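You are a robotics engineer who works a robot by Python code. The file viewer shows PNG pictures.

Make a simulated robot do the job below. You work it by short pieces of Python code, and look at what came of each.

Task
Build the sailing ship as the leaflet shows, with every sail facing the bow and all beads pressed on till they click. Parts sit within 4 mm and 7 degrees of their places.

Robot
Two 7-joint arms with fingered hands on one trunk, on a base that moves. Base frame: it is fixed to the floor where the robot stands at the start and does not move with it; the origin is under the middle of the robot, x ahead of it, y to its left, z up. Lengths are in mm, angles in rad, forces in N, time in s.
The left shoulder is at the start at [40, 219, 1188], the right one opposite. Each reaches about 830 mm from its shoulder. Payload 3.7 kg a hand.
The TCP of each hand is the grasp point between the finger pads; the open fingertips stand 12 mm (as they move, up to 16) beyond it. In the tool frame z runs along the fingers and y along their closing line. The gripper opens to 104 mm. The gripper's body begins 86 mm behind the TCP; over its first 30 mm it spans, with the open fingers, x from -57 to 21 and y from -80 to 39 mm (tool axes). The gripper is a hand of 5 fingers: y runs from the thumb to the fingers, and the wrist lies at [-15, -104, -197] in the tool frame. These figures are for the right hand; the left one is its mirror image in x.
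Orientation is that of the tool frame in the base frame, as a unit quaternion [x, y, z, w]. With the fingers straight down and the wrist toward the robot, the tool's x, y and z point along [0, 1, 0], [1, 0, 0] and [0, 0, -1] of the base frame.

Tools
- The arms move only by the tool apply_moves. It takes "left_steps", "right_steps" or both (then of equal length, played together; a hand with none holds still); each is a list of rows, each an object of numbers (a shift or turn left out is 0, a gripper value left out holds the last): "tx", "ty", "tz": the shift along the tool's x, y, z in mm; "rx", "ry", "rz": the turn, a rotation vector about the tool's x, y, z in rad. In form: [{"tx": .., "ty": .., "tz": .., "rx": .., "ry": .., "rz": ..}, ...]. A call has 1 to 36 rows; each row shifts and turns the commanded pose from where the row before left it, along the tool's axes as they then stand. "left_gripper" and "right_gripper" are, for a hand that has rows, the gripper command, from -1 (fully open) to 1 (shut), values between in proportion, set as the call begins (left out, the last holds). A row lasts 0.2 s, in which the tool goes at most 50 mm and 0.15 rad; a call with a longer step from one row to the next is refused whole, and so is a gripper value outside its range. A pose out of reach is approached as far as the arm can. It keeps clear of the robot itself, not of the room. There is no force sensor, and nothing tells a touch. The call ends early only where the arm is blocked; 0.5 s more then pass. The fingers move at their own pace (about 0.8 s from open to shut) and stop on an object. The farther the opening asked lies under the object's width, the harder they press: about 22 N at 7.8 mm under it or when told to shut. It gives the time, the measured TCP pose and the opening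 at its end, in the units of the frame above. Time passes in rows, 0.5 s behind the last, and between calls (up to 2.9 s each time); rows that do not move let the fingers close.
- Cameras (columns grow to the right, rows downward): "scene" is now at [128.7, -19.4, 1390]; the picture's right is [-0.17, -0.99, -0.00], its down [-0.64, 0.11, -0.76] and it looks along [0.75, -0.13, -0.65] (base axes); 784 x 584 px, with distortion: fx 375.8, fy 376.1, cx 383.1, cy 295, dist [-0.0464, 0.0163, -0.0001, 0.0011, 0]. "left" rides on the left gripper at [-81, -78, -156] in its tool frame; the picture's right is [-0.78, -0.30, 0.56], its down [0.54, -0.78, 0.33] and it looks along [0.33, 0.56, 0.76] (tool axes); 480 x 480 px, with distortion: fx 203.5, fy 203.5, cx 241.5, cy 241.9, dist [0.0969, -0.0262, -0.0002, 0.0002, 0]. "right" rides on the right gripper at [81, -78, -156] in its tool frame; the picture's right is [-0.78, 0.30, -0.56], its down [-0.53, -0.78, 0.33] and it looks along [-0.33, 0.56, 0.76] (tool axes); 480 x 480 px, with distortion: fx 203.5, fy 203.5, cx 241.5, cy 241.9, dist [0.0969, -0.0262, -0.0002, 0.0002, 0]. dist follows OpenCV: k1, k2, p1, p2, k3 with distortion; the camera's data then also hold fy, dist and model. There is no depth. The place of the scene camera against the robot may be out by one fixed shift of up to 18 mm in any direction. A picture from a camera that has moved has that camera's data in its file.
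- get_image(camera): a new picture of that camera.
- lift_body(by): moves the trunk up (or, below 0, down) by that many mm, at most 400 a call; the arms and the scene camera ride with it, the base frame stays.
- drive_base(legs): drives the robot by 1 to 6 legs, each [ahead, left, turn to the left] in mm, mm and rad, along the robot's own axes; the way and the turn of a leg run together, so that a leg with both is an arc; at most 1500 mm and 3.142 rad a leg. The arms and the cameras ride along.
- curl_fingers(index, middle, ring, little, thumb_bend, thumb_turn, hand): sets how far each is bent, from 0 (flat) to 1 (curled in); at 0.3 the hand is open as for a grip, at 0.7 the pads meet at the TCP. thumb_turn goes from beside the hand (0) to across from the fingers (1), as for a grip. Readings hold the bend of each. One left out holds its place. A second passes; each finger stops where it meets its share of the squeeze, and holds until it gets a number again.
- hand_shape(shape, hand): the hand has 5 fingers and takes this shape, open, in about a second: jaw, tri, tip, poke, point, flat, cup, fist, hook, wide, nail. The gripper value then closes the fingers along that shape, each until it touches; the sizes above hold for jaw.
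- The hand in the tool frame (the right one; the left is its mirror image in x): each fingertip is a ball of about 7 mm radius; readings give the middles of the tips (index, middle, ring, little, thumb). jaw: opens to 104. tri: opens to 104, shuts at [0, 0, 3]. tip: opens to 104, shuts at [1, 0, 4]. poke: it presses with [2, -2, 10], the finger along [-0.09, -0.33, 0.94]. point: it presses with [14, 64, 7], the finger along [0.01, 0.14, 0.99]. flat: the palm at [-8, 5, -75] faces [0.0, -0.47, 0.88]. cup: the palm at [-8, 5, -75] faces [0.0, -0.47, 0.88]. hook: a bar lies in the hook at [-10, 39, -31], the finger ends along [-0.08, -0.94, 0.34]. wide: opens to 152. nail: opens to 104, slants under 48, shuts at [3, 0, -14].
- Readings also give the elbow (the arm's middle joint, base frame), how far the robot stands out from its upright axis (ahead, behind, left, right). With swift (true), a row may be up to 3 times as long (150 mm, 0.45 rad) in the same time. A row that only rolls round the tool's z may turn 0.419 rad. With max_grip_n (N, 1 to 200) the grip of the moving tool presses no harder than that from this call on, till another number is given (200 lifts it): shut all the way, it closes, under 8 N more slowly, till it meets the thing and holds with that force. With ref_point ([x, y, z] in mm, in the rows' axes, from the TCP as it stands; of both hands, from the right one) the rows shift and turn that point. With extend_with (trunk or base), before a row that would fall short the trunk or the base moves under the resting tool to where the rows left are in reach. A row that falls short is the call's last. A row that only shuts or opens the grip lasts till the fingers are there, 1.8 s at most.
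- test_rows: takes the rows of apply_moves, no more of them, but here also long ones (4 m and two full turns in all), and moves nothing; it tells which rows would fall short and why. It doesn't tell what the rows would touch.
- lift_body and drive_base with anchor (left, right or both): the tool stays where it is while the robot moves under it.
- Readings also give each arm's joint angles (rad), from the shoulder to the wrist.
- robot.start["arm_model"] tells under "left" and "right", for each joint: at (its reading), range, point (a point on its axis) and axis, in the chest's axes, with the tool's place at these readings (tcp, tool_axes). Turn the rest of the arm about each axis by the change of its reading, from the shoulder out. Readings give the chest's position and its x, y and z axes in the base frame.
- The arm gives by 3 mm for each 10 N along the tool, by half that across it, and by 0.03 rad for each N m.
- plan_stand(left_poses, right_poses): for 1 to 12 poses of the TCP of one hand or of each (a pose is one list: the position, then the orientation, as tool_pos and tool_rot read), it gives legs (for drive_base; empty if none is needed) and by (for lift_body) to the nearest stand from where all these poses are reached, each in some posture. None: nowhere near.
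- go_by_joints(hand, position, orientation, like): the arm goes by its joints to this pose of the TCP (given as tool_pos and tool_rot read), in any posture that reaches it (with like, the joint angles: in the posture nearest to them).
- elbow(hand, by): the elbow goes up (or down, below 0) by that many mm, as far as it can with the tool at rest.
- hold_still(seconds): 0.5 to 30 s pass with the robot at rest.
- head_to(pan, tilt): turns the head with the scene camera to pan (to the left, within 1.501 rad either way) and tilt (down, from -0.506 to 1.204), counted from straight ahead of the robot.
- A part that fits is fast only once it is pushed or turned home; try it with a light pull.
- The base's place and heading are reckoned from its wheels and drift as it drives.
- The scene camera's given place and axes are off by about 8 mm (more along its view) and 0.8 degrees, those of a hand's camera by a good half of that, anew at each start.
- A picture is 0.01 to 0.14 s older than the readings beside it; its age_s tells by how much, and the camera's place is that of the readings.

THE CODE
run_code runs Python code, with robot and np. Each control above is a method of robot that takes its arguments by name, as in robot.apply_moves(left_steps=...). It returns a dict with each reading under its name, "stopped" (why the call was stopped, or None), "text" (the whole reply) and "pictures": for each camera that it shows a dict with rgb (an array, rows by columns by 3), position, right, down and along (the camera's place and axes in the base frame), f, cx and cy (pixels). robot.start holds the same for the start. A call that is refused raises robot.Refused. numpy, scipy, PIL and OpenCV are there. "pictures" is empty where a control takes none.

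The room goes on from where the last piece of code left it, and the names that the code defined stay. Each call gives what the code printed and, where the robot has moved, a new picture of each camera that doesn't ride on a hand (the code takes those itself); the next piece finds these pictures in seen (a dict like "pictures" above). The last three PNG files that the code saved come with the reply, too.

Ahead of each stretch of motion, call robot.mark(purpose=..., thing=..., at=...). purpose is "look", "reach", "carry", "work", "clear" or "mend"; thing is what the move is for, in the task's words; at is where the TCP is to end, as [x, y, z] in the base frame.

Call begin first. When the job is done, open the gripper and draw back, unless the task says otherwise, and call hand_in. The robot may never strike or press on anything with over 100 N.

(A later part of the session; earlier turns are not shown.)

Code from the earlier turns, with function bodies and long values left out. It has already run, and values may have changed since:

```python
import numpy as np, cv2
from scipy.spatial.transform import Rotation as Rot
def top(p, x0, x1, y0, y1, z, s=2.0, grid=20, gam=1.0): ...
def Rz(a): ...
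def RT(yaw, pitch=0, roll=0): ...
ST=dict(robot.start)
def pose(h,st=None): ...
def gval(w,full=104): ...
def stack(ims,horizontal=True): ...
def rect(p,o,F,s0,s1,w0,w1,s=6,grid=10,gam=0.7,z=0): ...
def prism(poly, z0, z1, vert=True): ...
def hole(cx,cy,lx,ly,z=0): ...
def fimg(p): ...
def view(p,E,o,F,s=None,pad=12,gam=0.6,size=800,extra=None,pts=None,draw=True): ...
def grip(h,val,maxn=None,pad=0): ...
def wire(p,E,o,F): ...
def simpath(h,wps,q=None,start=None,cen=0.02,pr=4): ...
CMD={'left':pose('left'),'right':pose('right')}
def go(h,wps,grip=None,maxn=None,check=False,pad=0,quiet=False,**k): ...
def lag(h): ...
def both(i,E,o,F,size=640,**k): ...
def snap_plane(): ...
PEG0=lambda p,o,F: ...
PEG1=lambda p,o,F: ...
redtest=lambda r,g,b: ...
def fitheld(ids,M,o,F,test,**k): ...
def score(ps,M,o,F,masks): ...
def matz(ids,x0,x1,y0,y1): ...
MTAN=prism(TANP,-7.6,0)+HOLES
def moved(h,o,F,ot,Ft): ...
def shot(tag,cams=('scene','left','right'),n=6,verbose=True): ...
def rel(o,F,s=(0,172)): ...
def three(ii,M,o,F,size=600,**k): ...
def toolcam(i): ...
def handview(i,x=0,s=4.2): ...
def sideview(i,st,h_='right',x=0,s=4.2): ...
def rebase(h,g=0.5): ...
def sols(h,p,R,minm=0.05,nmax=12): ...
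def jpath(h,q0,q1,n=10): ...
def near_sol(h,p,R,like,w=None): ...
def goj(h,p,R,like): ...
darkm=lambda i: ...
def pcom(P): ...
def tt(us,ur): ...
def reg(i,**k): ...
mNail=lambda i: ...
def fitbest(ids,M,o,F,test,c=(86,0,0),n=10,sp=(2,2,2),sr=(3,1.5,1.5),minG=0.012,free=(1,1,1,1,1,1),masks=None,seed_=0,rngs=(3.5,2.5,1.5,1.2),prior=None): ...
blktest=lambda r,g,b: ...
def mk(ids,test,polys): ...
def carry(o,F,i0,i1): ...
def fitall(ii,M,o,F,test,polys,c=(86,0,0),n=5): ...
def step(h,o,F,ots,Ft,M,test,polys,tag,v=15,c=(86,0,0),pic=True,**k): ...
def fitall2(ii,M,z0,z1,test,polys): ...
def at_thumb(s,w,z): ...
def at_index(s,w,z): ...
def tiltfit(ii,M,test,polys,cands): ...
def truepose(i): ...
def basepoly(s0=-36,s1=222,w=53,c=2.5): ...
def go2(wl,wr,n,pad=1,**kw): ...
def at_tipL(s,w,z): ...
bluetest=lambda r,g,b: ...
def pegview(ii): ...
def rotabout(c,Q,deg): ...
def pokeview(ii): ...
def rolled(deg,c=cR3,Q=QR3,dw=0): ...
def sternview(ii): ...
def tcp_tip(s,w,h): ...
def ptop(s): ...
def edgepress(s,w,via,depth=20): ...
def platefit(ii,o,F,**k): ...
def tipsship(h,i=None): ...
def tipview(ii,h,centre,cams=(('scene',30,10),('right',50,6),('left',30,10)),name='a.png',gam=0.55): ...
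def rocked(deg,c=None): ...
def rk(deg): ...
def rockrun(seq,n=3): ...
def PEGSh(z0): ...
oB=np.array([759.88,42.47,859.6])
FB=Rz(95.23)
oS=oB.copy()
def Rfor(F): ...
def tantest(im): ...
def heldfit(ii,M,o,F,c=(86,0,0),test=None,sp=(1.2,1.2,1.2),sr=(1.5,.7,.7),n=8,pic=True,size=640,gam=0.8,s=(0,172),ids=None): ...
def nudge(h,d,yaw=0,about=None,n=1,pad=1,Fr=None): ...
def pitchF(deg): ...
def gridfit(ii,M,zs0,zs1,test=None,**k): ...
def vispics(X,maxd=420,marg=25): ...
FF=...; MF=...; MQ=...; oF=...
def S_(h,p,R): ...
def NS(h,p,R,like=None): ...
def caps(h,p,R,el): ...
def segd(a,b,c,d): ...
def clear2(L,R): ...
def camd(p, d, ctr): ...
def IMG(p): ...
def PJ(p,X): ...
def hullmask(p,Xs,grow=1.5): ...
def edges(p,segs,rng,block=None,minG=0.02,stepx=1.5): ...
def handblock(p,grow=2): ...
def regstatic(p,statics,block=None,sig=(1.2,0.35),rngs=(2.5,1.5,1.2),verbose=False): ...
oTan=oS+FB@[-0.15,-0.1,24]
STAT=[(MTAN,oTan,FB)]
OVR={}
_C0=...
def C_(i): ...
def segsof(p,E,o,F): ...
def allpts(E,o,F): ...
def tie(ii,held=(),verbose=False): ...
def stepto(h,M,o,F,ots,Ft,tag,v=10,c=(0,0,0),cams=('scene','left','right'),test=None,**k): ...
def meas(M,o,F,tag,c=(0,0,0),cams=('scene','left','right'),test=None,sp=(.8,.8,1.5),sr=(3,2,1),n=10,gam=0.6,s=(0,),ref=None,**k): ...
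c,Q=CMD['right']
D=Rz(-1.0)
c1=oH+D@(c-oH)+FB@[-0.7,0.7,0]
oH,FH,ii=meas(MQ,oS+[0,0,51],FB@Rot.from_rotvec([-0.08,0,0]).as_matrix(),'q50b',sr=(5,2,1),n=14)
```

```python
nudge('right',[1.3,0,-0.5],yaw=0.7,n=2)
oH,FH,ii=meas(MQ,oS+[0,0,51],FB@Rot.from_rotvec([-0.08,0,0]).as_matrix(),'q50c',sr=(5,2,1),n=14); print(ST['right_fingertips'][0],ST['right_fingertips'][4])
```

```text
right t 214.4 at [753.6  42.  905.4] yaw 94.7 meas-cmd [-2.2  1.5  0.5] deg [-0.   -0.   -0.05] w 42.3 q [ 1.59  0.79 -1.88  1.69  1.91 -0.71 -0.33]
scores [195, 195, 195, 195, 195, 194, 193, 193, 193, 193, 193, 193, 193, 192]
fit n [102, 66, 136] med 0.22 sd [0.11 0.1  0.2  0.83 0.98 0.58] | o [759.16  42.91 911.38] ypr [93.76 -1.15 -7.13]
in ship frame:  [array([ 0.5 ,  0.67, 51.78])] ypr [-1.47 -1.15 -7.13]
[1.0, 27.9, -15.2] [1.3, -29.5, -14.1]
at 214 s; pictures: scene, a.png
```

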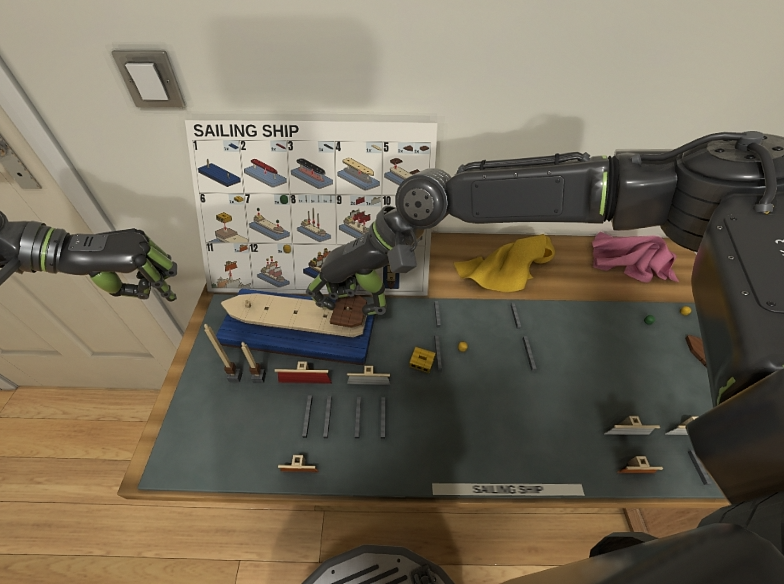

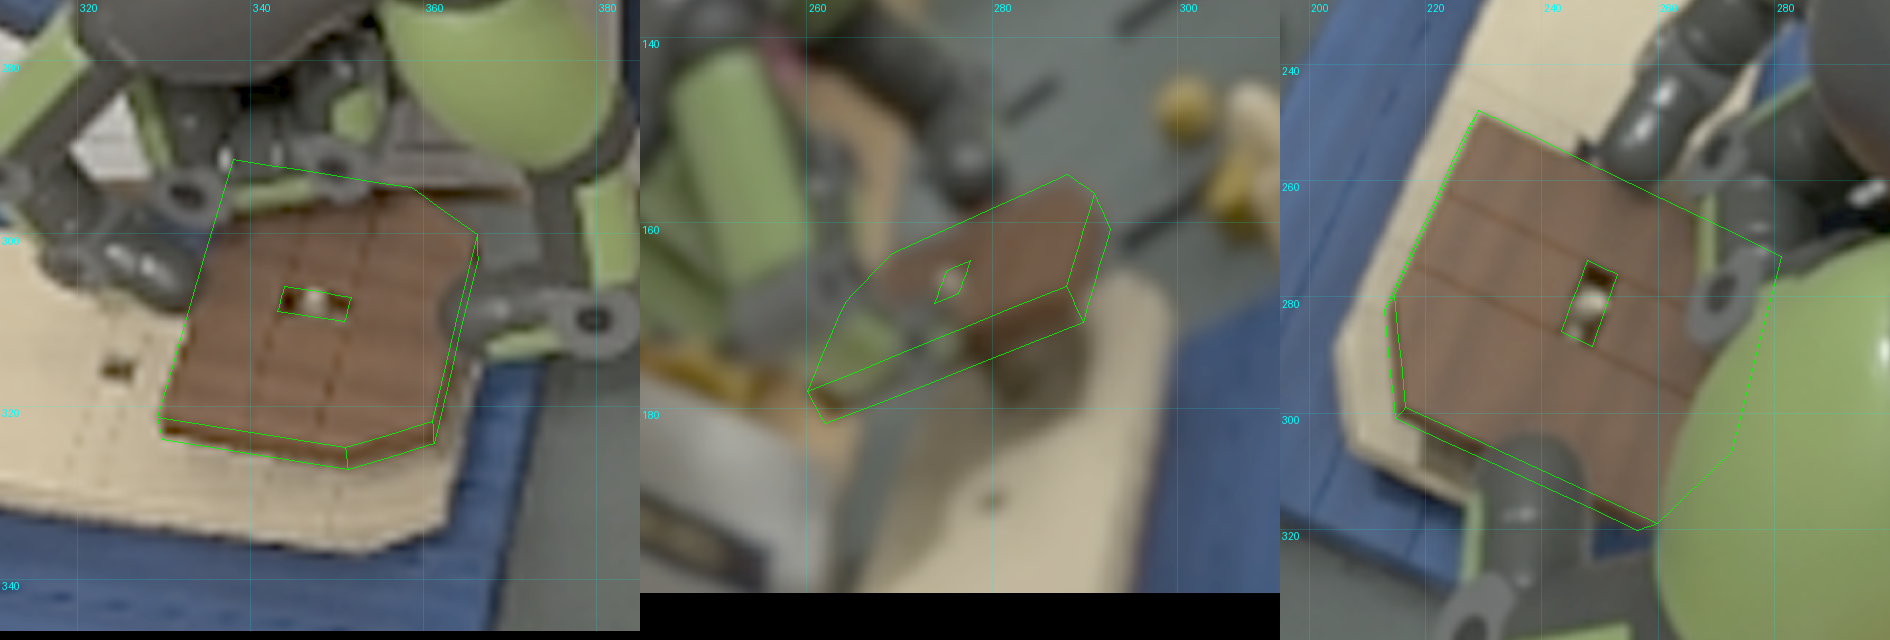

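```python
grip('right',gval(58),pad=1)
ii=shot('qdrop',verbose=False); tie(ii,[np.vstack([allpts(MQ,oS+[0,0,z],FB) for z in (32,52)])])
def zfit(ii,M,zs,s0=0,**k):
    ids=list(ii.values()); ps=[C_(i) for i in ids]; rs=[(score(ps,M,oS+FB@[s0,0,z],FB,[None]*len(ps))[0],z) for z in zs]; print(np.round(rs)); z=max(rs)[1]
    return heldfit(ii,M,oS+FB@[s0,0,z],FB,c=(0,0,0),sp=(.5,.5,1.5),sr=(4,2,1),n=10,gam=0.6,s=(0,),**k)
oH,FH=zfit(ii,MQ,(32,36,40,44,48,52))
```

```text
right [753.5  42.5 905.4] yaw 94.7 z-axis [-0.158 -0.036 -0.987] w 57.7 q [ 1.59  0.79 -1.88  1.69  1.91 -0.71 -0.33] elbow [758.9, -336.7, 1188.5]
t 215.6 stopped None chest [294.0, -121.7, 1187.4]
[[-0.4, 35.8, -7.0], [-8.9, -4.0, -47.6], [-25.4, -7.1, -56.6], [-36.9, -8.4, -61.8], [0.2, -35.9, -8.9]]
[[186.  32.]
 [ 92.  36.]
 [ 79.  40.]
 [ 83.  44.]
 [ 77.  48.]
 [ 69.  52.]]
scores [231, 231, 230, 230, 230, 230, 229, 229, 227, 199]
fit n [102, 70, 179] med 0.20 sd [0.12 0.09 0.21 0.77 0.72 0.54] | o [760.18  43.04 891.35] ypr [95.57  0.43  0.57]
in ship frame:  [array([ 0.54, -0.35, 31.75])] ypr [0.34 0.43 0.57]
at 216 s; pictures: scene, a.png
```

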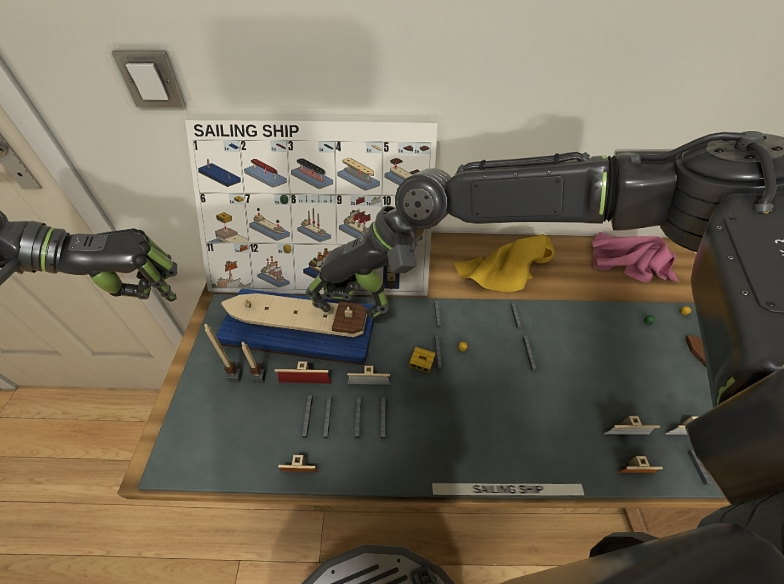

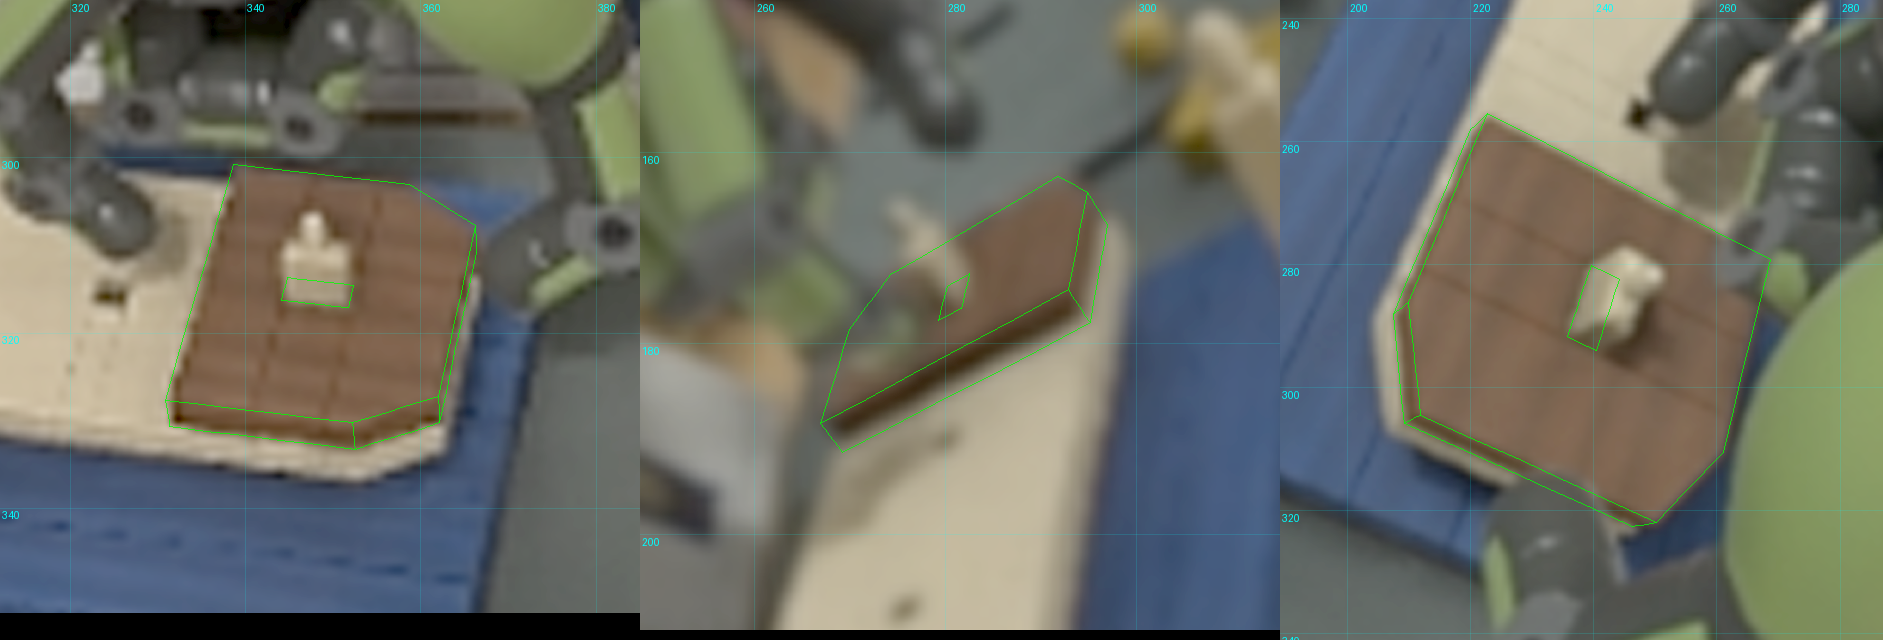

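```python
STAT=[(MTAN,oTan,FB)]
oQS,FQS=oH.copy(),FH.copy()
c,Q=CMD['right']
RgF=Rfor(FF); pgF=oF+FF@[6,0,0]; pgF[2]=837.5
wps=[(c+[0,0,32],Q),(np.array([800,-80,955.]),RT(70)),(np.array([865,-300,945.]),RT(15)),(pgF+[0,25,70],RT(-42)),(pgF+[0,0,26],RgF)]
robot.mark(purpose='reach',thing='forecastle',at=[float(x) for x in pgF])
go('right',wps,grip=gval(56),v=42,w=0.14,blend=25,check=True)
ii=shot('fhover',cams=('scene','right'),verbose=True)
oF,FF=fitbest([ii['right'],ii['scene'],184,42],MF,oF,FF,None,n=6,c=(0,0,0),free=(1,1,1,0,0,1),sp=(.8,.8,.8),sr=(0,0,1))
p_,R_=truepose(ii['right']); print(p_-pose('right')[0])
print(np.round([FF.T@(p_+R_@np.array(t)-oF) for t in ST['right_fingertips']],1))
stack([view(C_(i),MF,oF,FF,size=800,pad=20,gam=0.6) for i in ii.values()]).save('a.png')
```

```text
right t 220.9 at [ 860.3 -558.2  862.3] yaw -47.8 meas-cmd [-1.5  0.3 -1.2] deg [ 0.26 -0.02 -0.01] w 56.6 q [ 1.92  2.02 -2.18  1.8   0.69 -1.18  1.47]
reg 234 scene n 176 med 0.07 [-0.4  0.3 -0.3 -0.1 -0.9  0.8]
reg 235 too few 0
scores [226, 226, 224, 224, 224, 223]
fit n [154, 83, 83, 90] med 0.33 sd [0.12 0.17 0.21 0.46] | o [ 859.97 -562.3   844.27] ypr [42.19  0.    0.  ]
[0. 0. 0.]
[[  2.9 -31.8  26.6]
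 [ -6.    7.   64.8]
 [-22.6   9.7  74.6]
 [-34.1  11.   79.7]
 [  3.5  38.5  27.2]]
at 221 s; pictures: scene, a.png
```

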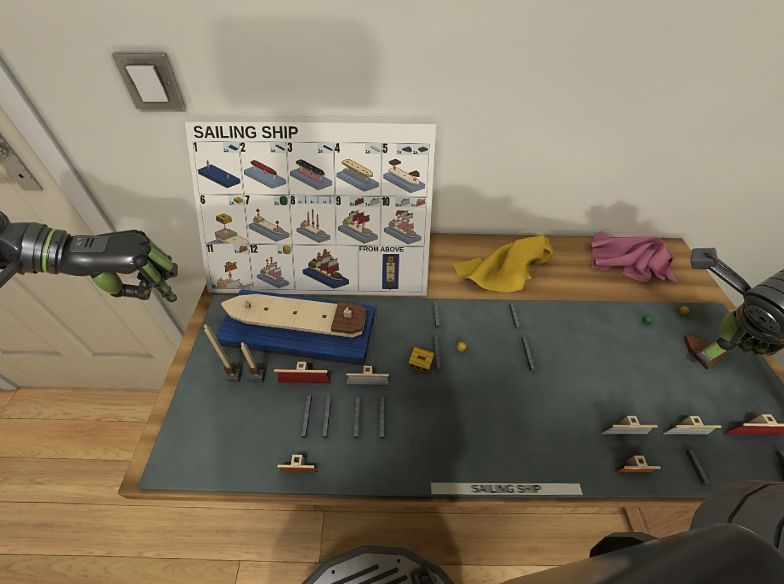

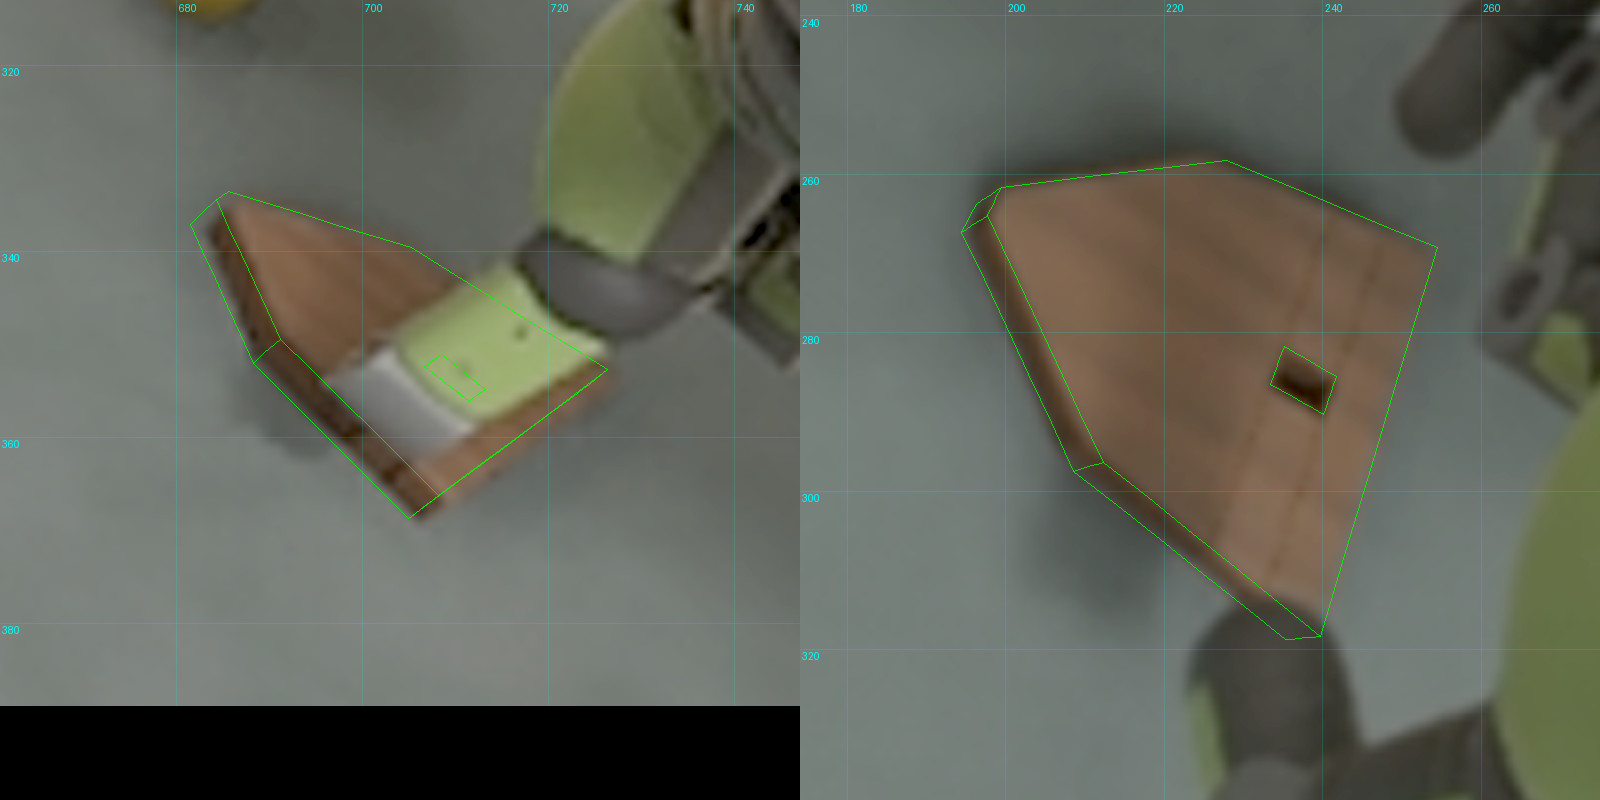

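```python
for fr in ((1,1,1,0,0,1),(1,1,0,0,0,1)):
    o_,F_=fitbest([ii['right']],MF,np.array([oF[0],oF[1],843.3]),FF,None,n=5,c=(0,0,0),free=fr,sp=(.8,.8,.8*fr[2]),sr=(0,0,1))
    print(np.round([F_.T@(p_+R_@np.array(t)-o_) for t in ST['right_fingertips']],1)[[0,4]])
rect(C_(ii['right']),o_,F_,-25,60,-40,40,s=10,z=0,gam=0.7).save('a.png')
```

```text
scores [98, 98, 98, 98, 97]
fit n [157] med 0.29 sd [0.13 0.38 0.62 0.46] | o [ 859.9  -562.41  843.52] ypr [41.92  0.    0.  ]
[[  3.2 -31.8  27.4]
 [  3.4  38.5  28. ]]
scores [101, 99, 98, 98, 96]
fit n [156] med 0.29 sd [0.12 0.12 0.48] | o [ 859.88 -562.56  843.3 ] ypr [41.98  0.    0.  ]
[[  3.2 -31.7  27.6]
 [  3.6  38.6  28.2]]
at 221 s; pictures: a.png
```

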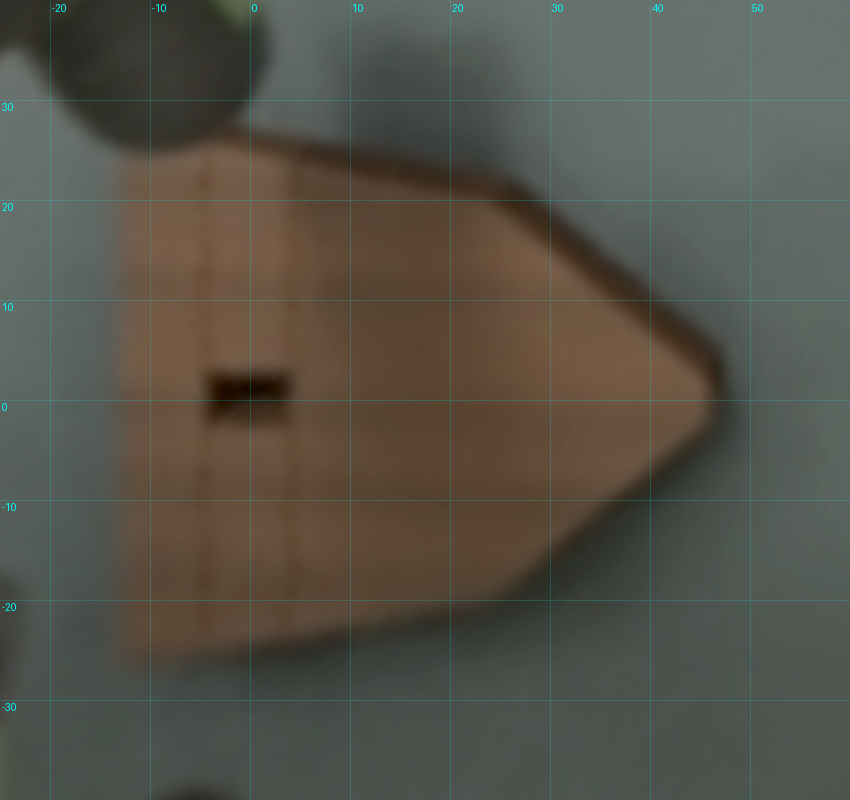

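```python
FP=np.array([(-13,-26.7),(24,-20.2),(46.5,-2),(46.5,2),(24,20.2),(-13,26.7)],float); MF=prism(FP,-8,0)+hole(0,0,8.4,5.3)
oF,FF=o_,F_
c,Q=CMD['right']
cg=c+FF@[5.5,-3.4,-27]
go('right',[(cg+[0,0,14],Q),(cg,Q)],v=10,blend=3); print(ST['right_fingertips'][0],ST['right_fingertips'][4])
grip('right',1.0,maxn=8)
robot.mark(purpose='carry',thing='forecastle',at=[float(x) for x in oB+FB@[181,0,26]])
go('right',[(cg+[0,0,24],Q)],n=3,v0=1,v1=1,blend=1)
ii=shot('flift',cams=('scene','right'),verbose=False); print(ST['right_fingertips'][0],ST['right_fingertips'][4])
oH,FH=heldfit(ii,MF,oF+[0,0,24],FF,c=(10,0,0),sp=(1,1,2),sr=(3,5,1),n=14,gam=0.6,s=(0,),ids=[ii['right']])
p_,R_=truepose(ii['right']); print(np.round([FH.T@(p_+R_@np.array(t)-oH) for t in ST['right_fingertips']],1)[[0,4]])
stack([view(C_(i),MF,oH,FH,size=800,pad=20,gam=0.6) for i in ii.values()]).save('a.png')
```

```text
right t 222.4 at [ 867.  -555.9  837.7] yaw -47.8 meas-cmd [-1.1  1.4  1.2] deg [ 0.3  -0.13 -0.01] w 56.1 q [ 1.93  1.96 -2.28  1.73  0.67 -1.11  1.55]
[-0.1, 34.6, -8.7] [0.5, -35.7, -9.1]
right [ 867.6 -556.6  835.4] yaw -47.8 z-axis [ 0.001  0.003 -1.   ] w 41.3 q [ 1.93  1.96 -2.29  1.74  0.67 -1.11  1.56] elbow [523.4, -588.1, 1138.9]
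t 223.1 stopped None chest [293.9, -123.1, 1189.0]
[[1.9, 27.0, -13.6], [-8.8, -4.3, -46.8], [-25.4, -7.1, -56.6], [-36.9, -8.4, -61.8], [0.2, -27.9, -14.5]]
right t 224.2 at [ 867.4 -557.   859.2] yaw -47.8 meas-cmd [-0.7  0.3 -1.3] deg [ 0.26 -0.02 -0.01] w 40.1 q [ 1.92  2.   -2.19  1.78  0.7  -1.18  1.48]
[0.7, 26.5, -14.0] [0.2, -27.9, -14.5]
scores [97, 96, 91, 90, 90, 89, 89, 87, 83, 83, 69, 68, 68, 48]
fit n [144] med 0.21 sd [0.13 0.5  0.75 1.52 1.51 0.98] | o [ 857.13 -564.86  863.73] ypr [41.36  1.62 -3.68]
in ship frame:  [array([-613.66,  -41.48,    4.13])] ypr [-53.87   1.62  -3.68]
[[ 13.7 -28.    8. ]
 [ 12.4  26.2  12.1]]
at 224 s; pictures: scene, a.png
```

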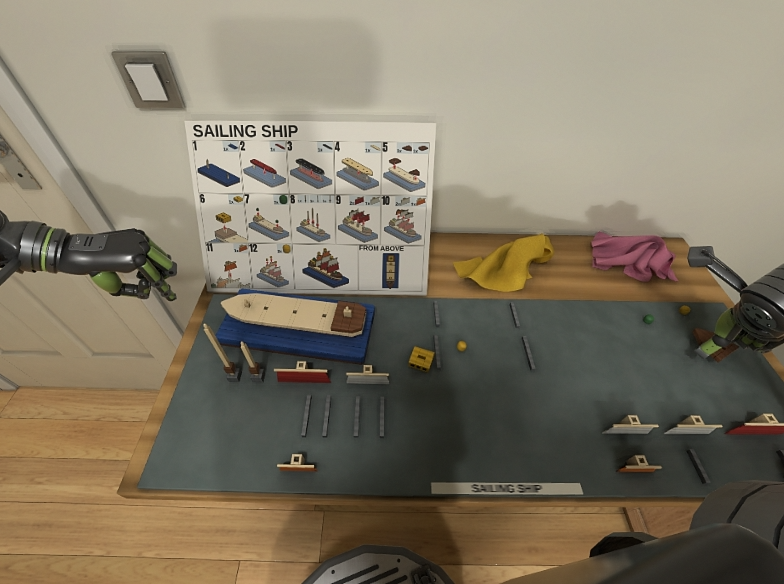

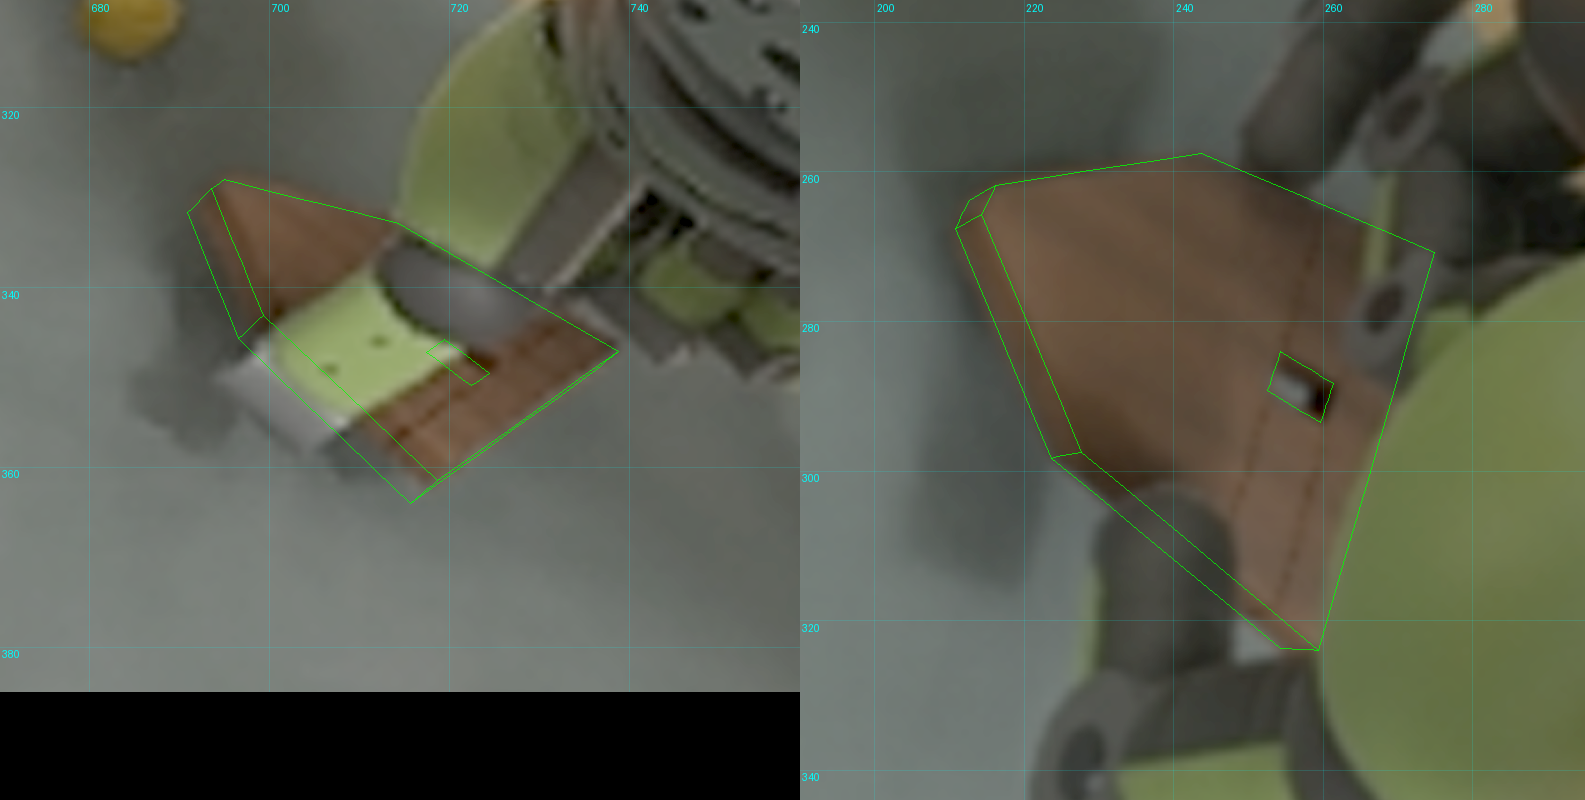

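```python
oBow=oS+FB@[172,0,0]
oH=oH+[0,0,1.5]
fin=moved('right',oH,FB@FB.T@Rz(41.4),oBow+[0,0,56],FB)
wps=[(np.array([868,-520,920.]),RT(-42)),(np.array([865,-300,950.]),RT(-5)),(np.array([790,20,955.]),RT(8)),(fin[0]+[4,-30,28],fin[1]),fin]
print(clear2(caps('left',*pose('left'),np.array(ST['left_elbow'])),caps('right',fin[0],fin[1],np.array([710,-100,1170.]))))
go('right',wps,v=40,w=0.13,blend=25,check=True,pad=1)
def relb(o,F,s0=172): print('rel bow',np.round(FB.T@(o-oB)-[s0,0,0],2))
oH,FH,ii=meas(MF,oBow+[0,0,56],FB,'fover',c=(10,0,0),sp=(1.5,1.5,2),sr=(3,4,1),n=16); relb(oH,FH)
```

```text
(1, 3, 4)
right t 230.0 at [742.3 225.9 909.8] yaw 5.9 meas-cmd [-2.3 -1.2 -1.1] deg [ 0.43 -0.54 -0.12] w 40.0 q [ 1.56 -0.04 -1.83  1.22  1.   -1.46  1.85]
scores [179, 178, 175, 173, 171, 171, 159, 158, 150, 138, 134, 124, 117, 112, 112, 106]
fit n [81, 77, 119] med 0.22 sd [0.14 0.11 0.18 0.81 0.79 0.63] | o [744.4  214.07 919.57] ypr [95.73  4.74  1.31]
in ship frame:  [array([172.3 ,  -0.23,  59.97])] ypr [0.5  4.74 1.31]
rel bow [ 0.3  -0.23 59.97]
at 230 s; pictures: scene, a.png
```

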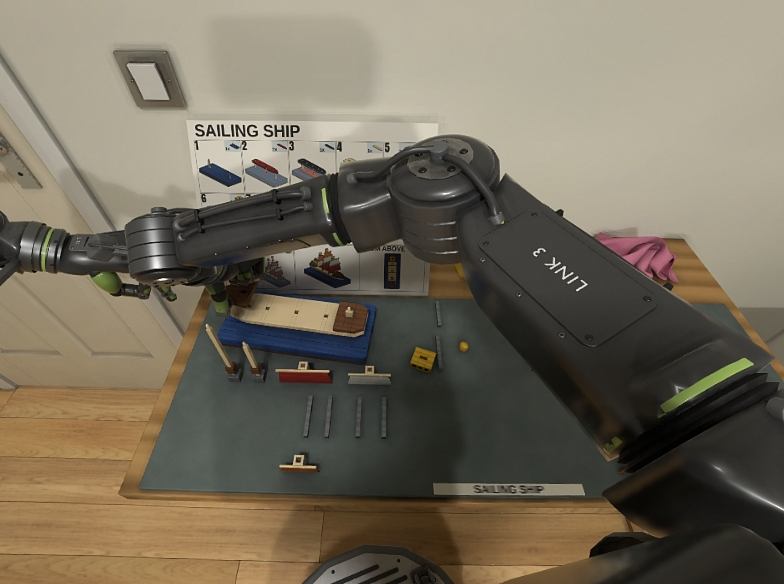

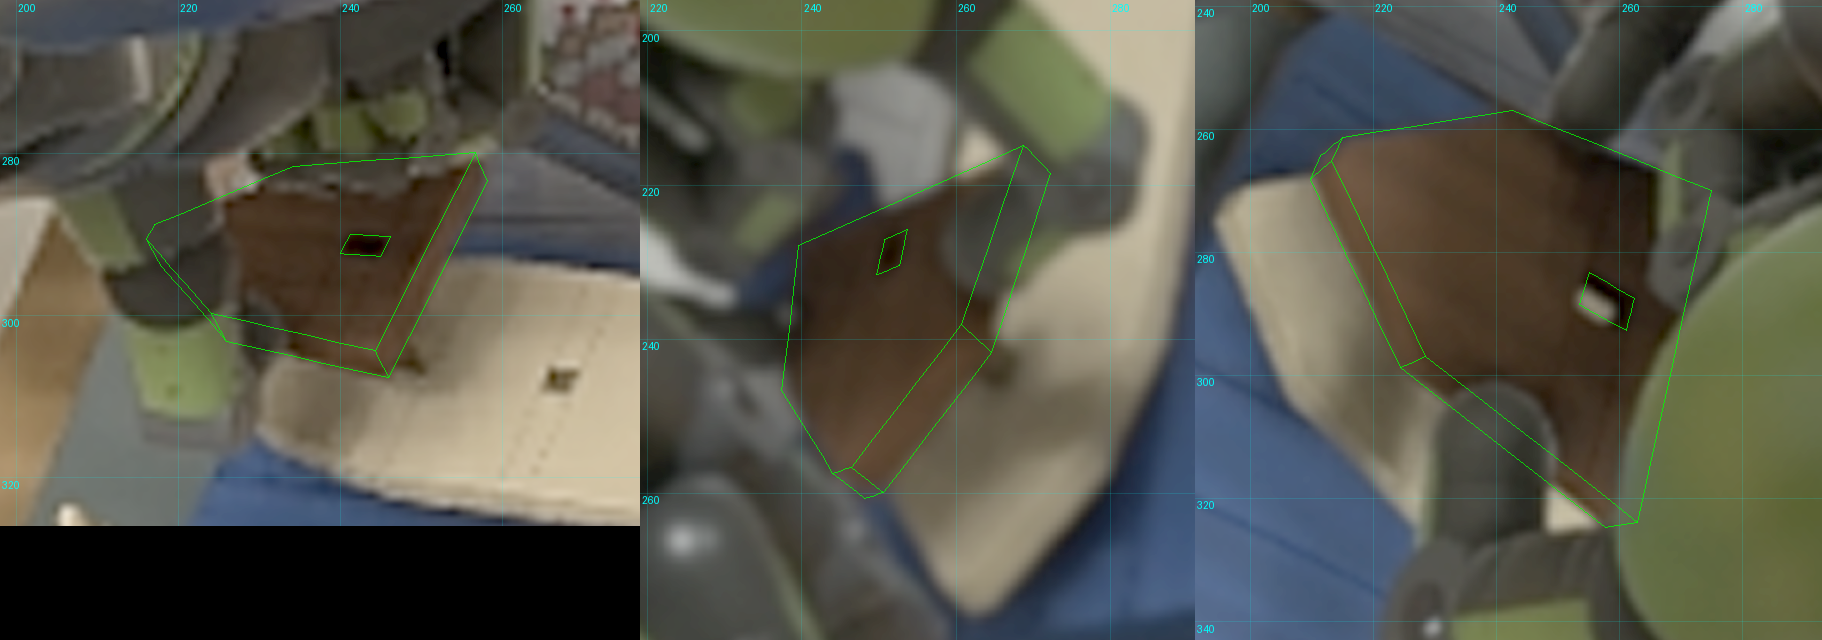

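```python
oH,FH,ii=stepto('right',MF,oH,FH,[oBow+[0,0,53],oBow+[0,0,43.5]],FB,'fpre',c=(10,0,0),sr=(3,4,1),n=14); relb(oH,FH)
```

```text
right t 231.3 at [742.2 225.6 895.1] yaw 5.4 meas-cmd [-2.4 -1.9 -0.4] deg [-0.14 -0.6  -0.18] w 40.0 q [ 1.53 -0.01 -1.85  1.28  0.92 -1.42  1.96]
scores [186, 185, 185, 184, 184, 183, 183, 182, 182, 182, 181, 179, 151, 138]
fit n [78, 70, 138] med 0.21 sd [0.17 0.11 0.25 0.98 0.87 0.62] | o [744.84 213.92 902.92] ypr [95.37  0.85 -0.62]
in ship frame:  [array([172.11,  -0.65,  43.32])] ypr [ 0.14  0.85 -0.62]
rel bow [ 0.11 -0.65 43.32]
at 231 s; pictures: scene, a.png
```

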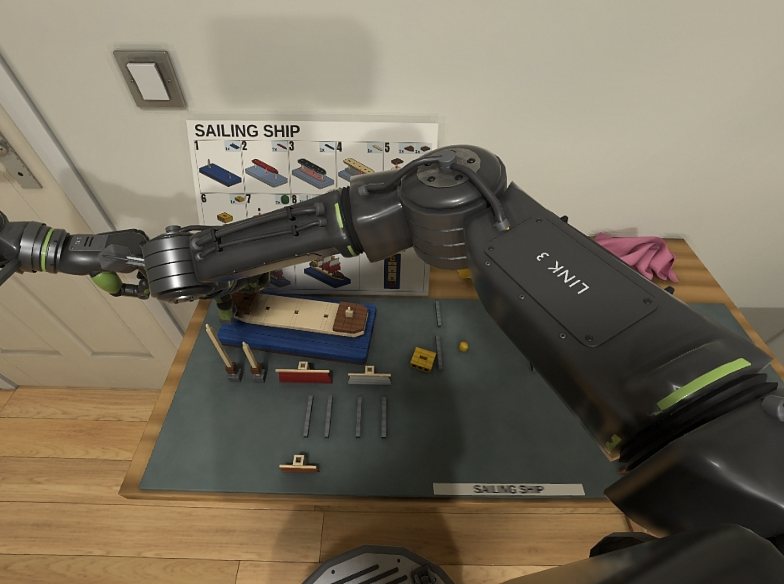

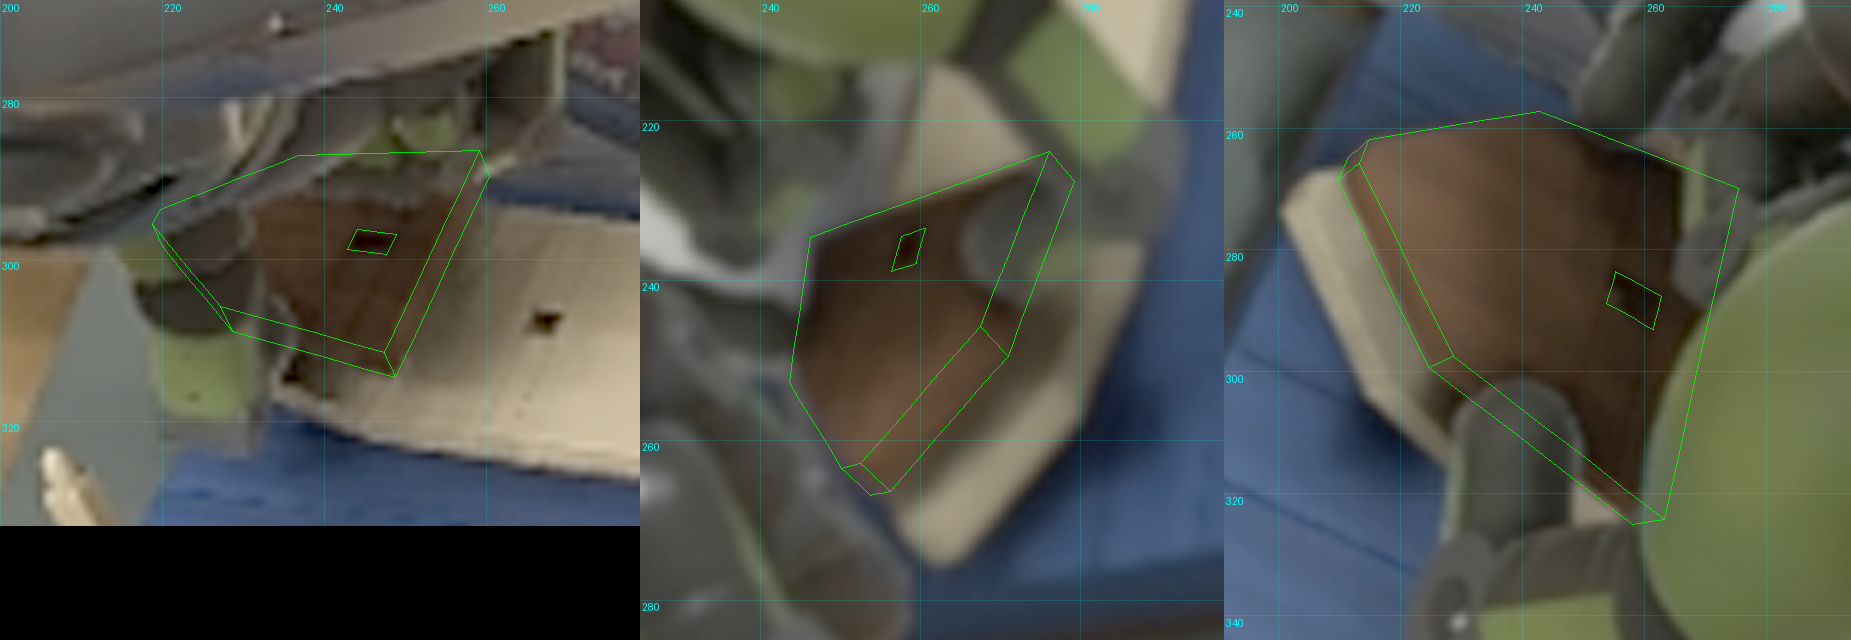

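```python
c,Q=CMD['right']; c1=c+FB@[-0.2,0.4,0]
go('right',[(c1,Q),(c1+[0,0,-6],Q)],n=3,blend=1,pad=1)
oH,FH,ii=meas(MF,oBow+[0,0,38.5],FB,'f38',c=(10,0,0),sr=(3,4,1),n=14); relb(oH,FH)
```

```text
right t 232.3 at [743.5 225.9 889.4] yaw 5.4 meas-cmd [-0.7 -1.3 -0.1] deg [-0.14 -0.6  -0.1 ] w 40.0 q [ 1.52 -0.02 -1.86  1.27  0.91 -1.41  1.96]
scores [186, 186, 184, 183, 183, 182, 181, 181, 180, 180, 174, 166, 149, 113]
fit n [79, 64, 132] med 0.21 sd [0.15 0.11 0.23 0.85 0.73 0.56] | o [744.75 214.31 896.96] ypr [95.12  1.41 -0.46]
in ship frame:  [array([172.5 ,  -0.59,  37.36])] ypr [-0.11  1.41 -0.46]
rel bow [ 0.5  -0.59 37.36]
at 232 s; pictures: scene, a.png
```

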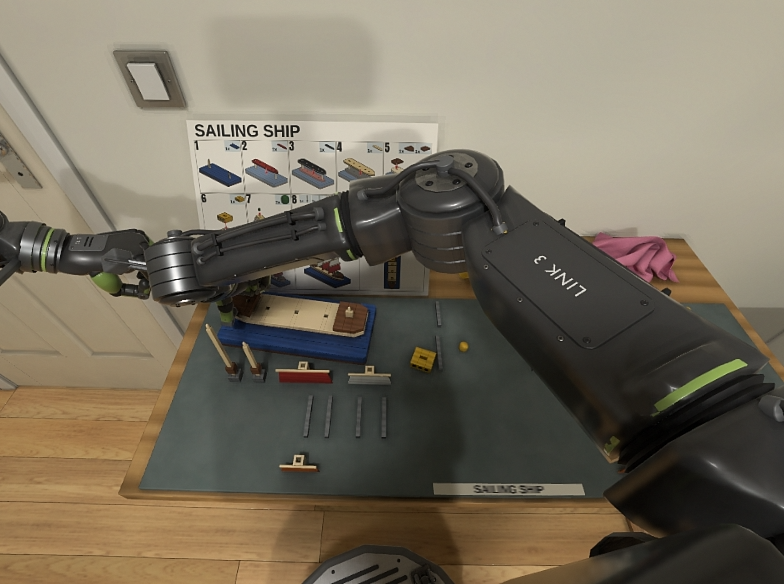

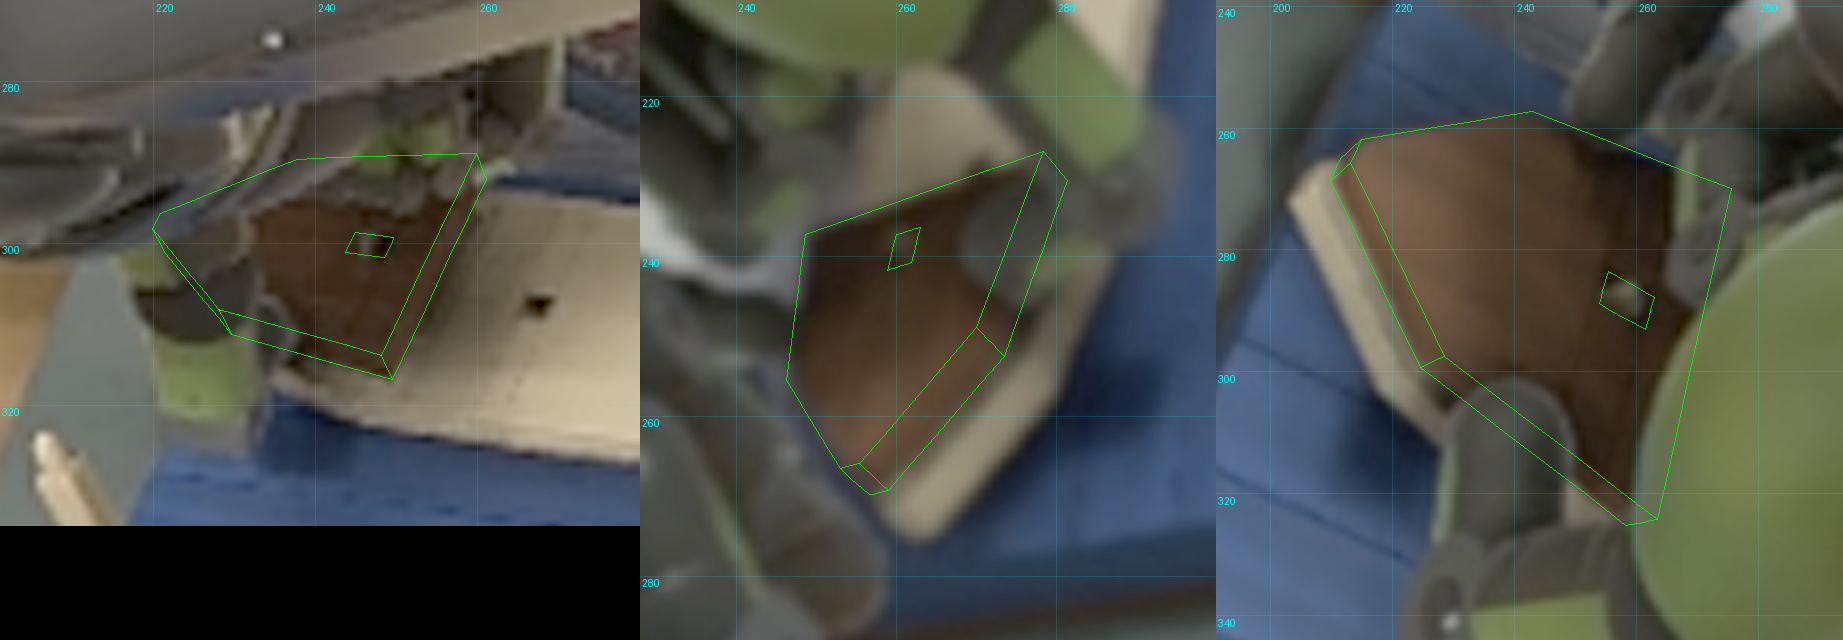

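```python
c,Q=CMD['right']
go('right',[(c+[0,0,-3.5],Q)],n=2,blend=1)
robot.mark(purpose='clear',thing='forecastle',at=[765,120,960])
grip('right',gval(58))
c,Q=CMD['right']
go('right',[(c+[0,-2,32],Q),(np.array([765,120,960.]),RT(10))],v=36,blend=15)
ii=shot('fseated',verbose=False); tie(ii,[allpts(MF,oBow+[0,0,32],FB),allpts(MQ,oQS,FQS)])
oFS,FFS=heldfit(ii,MF,oBow+[0,0,32],FB,c=(10,0,0),sp=(.5,.5,1.5),sr=(2,2,1),n=8,gam=0.6,s=(0,)); relb(oFS,FFS)
# cabin
print(vispics(np.array([731,-80,846.]),maxd=330)[-14:])
stack([top(C_(i),705,760,-108,-53,847.5,s=12,grid=10,gam=0.8) for i in (ii['scene'],183,218)]).save('b.png')
```

```text
right t 233.1 at [743.1 228.  886.4] yaw 5.4 meas-cmd [-1.1  0.8  0.4] deg [-0.14 -0.6  -0.1 ] w 39.5 q [ 1.51 -0.02 -1.86  1.27  0.91 -1.41  1.96]
right [742.7 227.  884.9] yaw 5.4 z-axis [ 0.022  0.08  -0.997] w 58.2 q [ 1.51 -0.02 -1.86  1.27  0.91 -1.41  1.96] elbow [696.1, -93.0, 1164.9]
t 234.3 stopped None chest [293.8, -119.3, 1187.7]
[[-0.2, 35.8, -7.0], [-9.0, -2.4, -49.3], [-25.0, -7.4, -57.0], [-35.5, -7.9, -62.5], [0.6, -37.8, -7.3]]
right t 236.1 at [760.9 118.3 960.9] yaw 10.2 meas-cmd [-4.1 -1.7  0.9] deg [ 0.03 -0.32  0.23] w 58.1 q [ 1.7   0.33 -1.82  1.74  1.02 -1.52  1.87]
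scores [250, 249, 248, 247, 237, 220, 212, 200]
fit n [100, 100, 182] med 0.21 sd [0.08 0.08 0.18 0.79 0.71 0.37] | o [744.65 213.14 891.54] ypr [95.07 -0.37  0.52]
in ship frame:  [array([171.34,  -0.39,  31.94])] ypr [-0.16 -0.37  0.52]
rel bow [-0.66 -0.39 31.94]
[(162, 'r', 275, (281, 384)), (165, 'r', 302, (303, 376)), (168, 'r', 289, (310, 421)), (171, 'r', 305, (281, 370)), (174, 'r', 300, (291, 378)), (177, 'r', 308, (285, 371)), (180, 'r', 296, (290, 372)), (183, 'r', 317, (230, 383)), (218, 'r', 244, (112, 409)), (221, 'r', 236, (122, 419)), (224, 'r', 234, (124, 421)), (227, 'r', 234, (125, 422)), (230, 'r', 234, (123, 422)), (233, 'r', 234, (122, 423))]
at 236 s; pictures: scene, a.png, b.png
```

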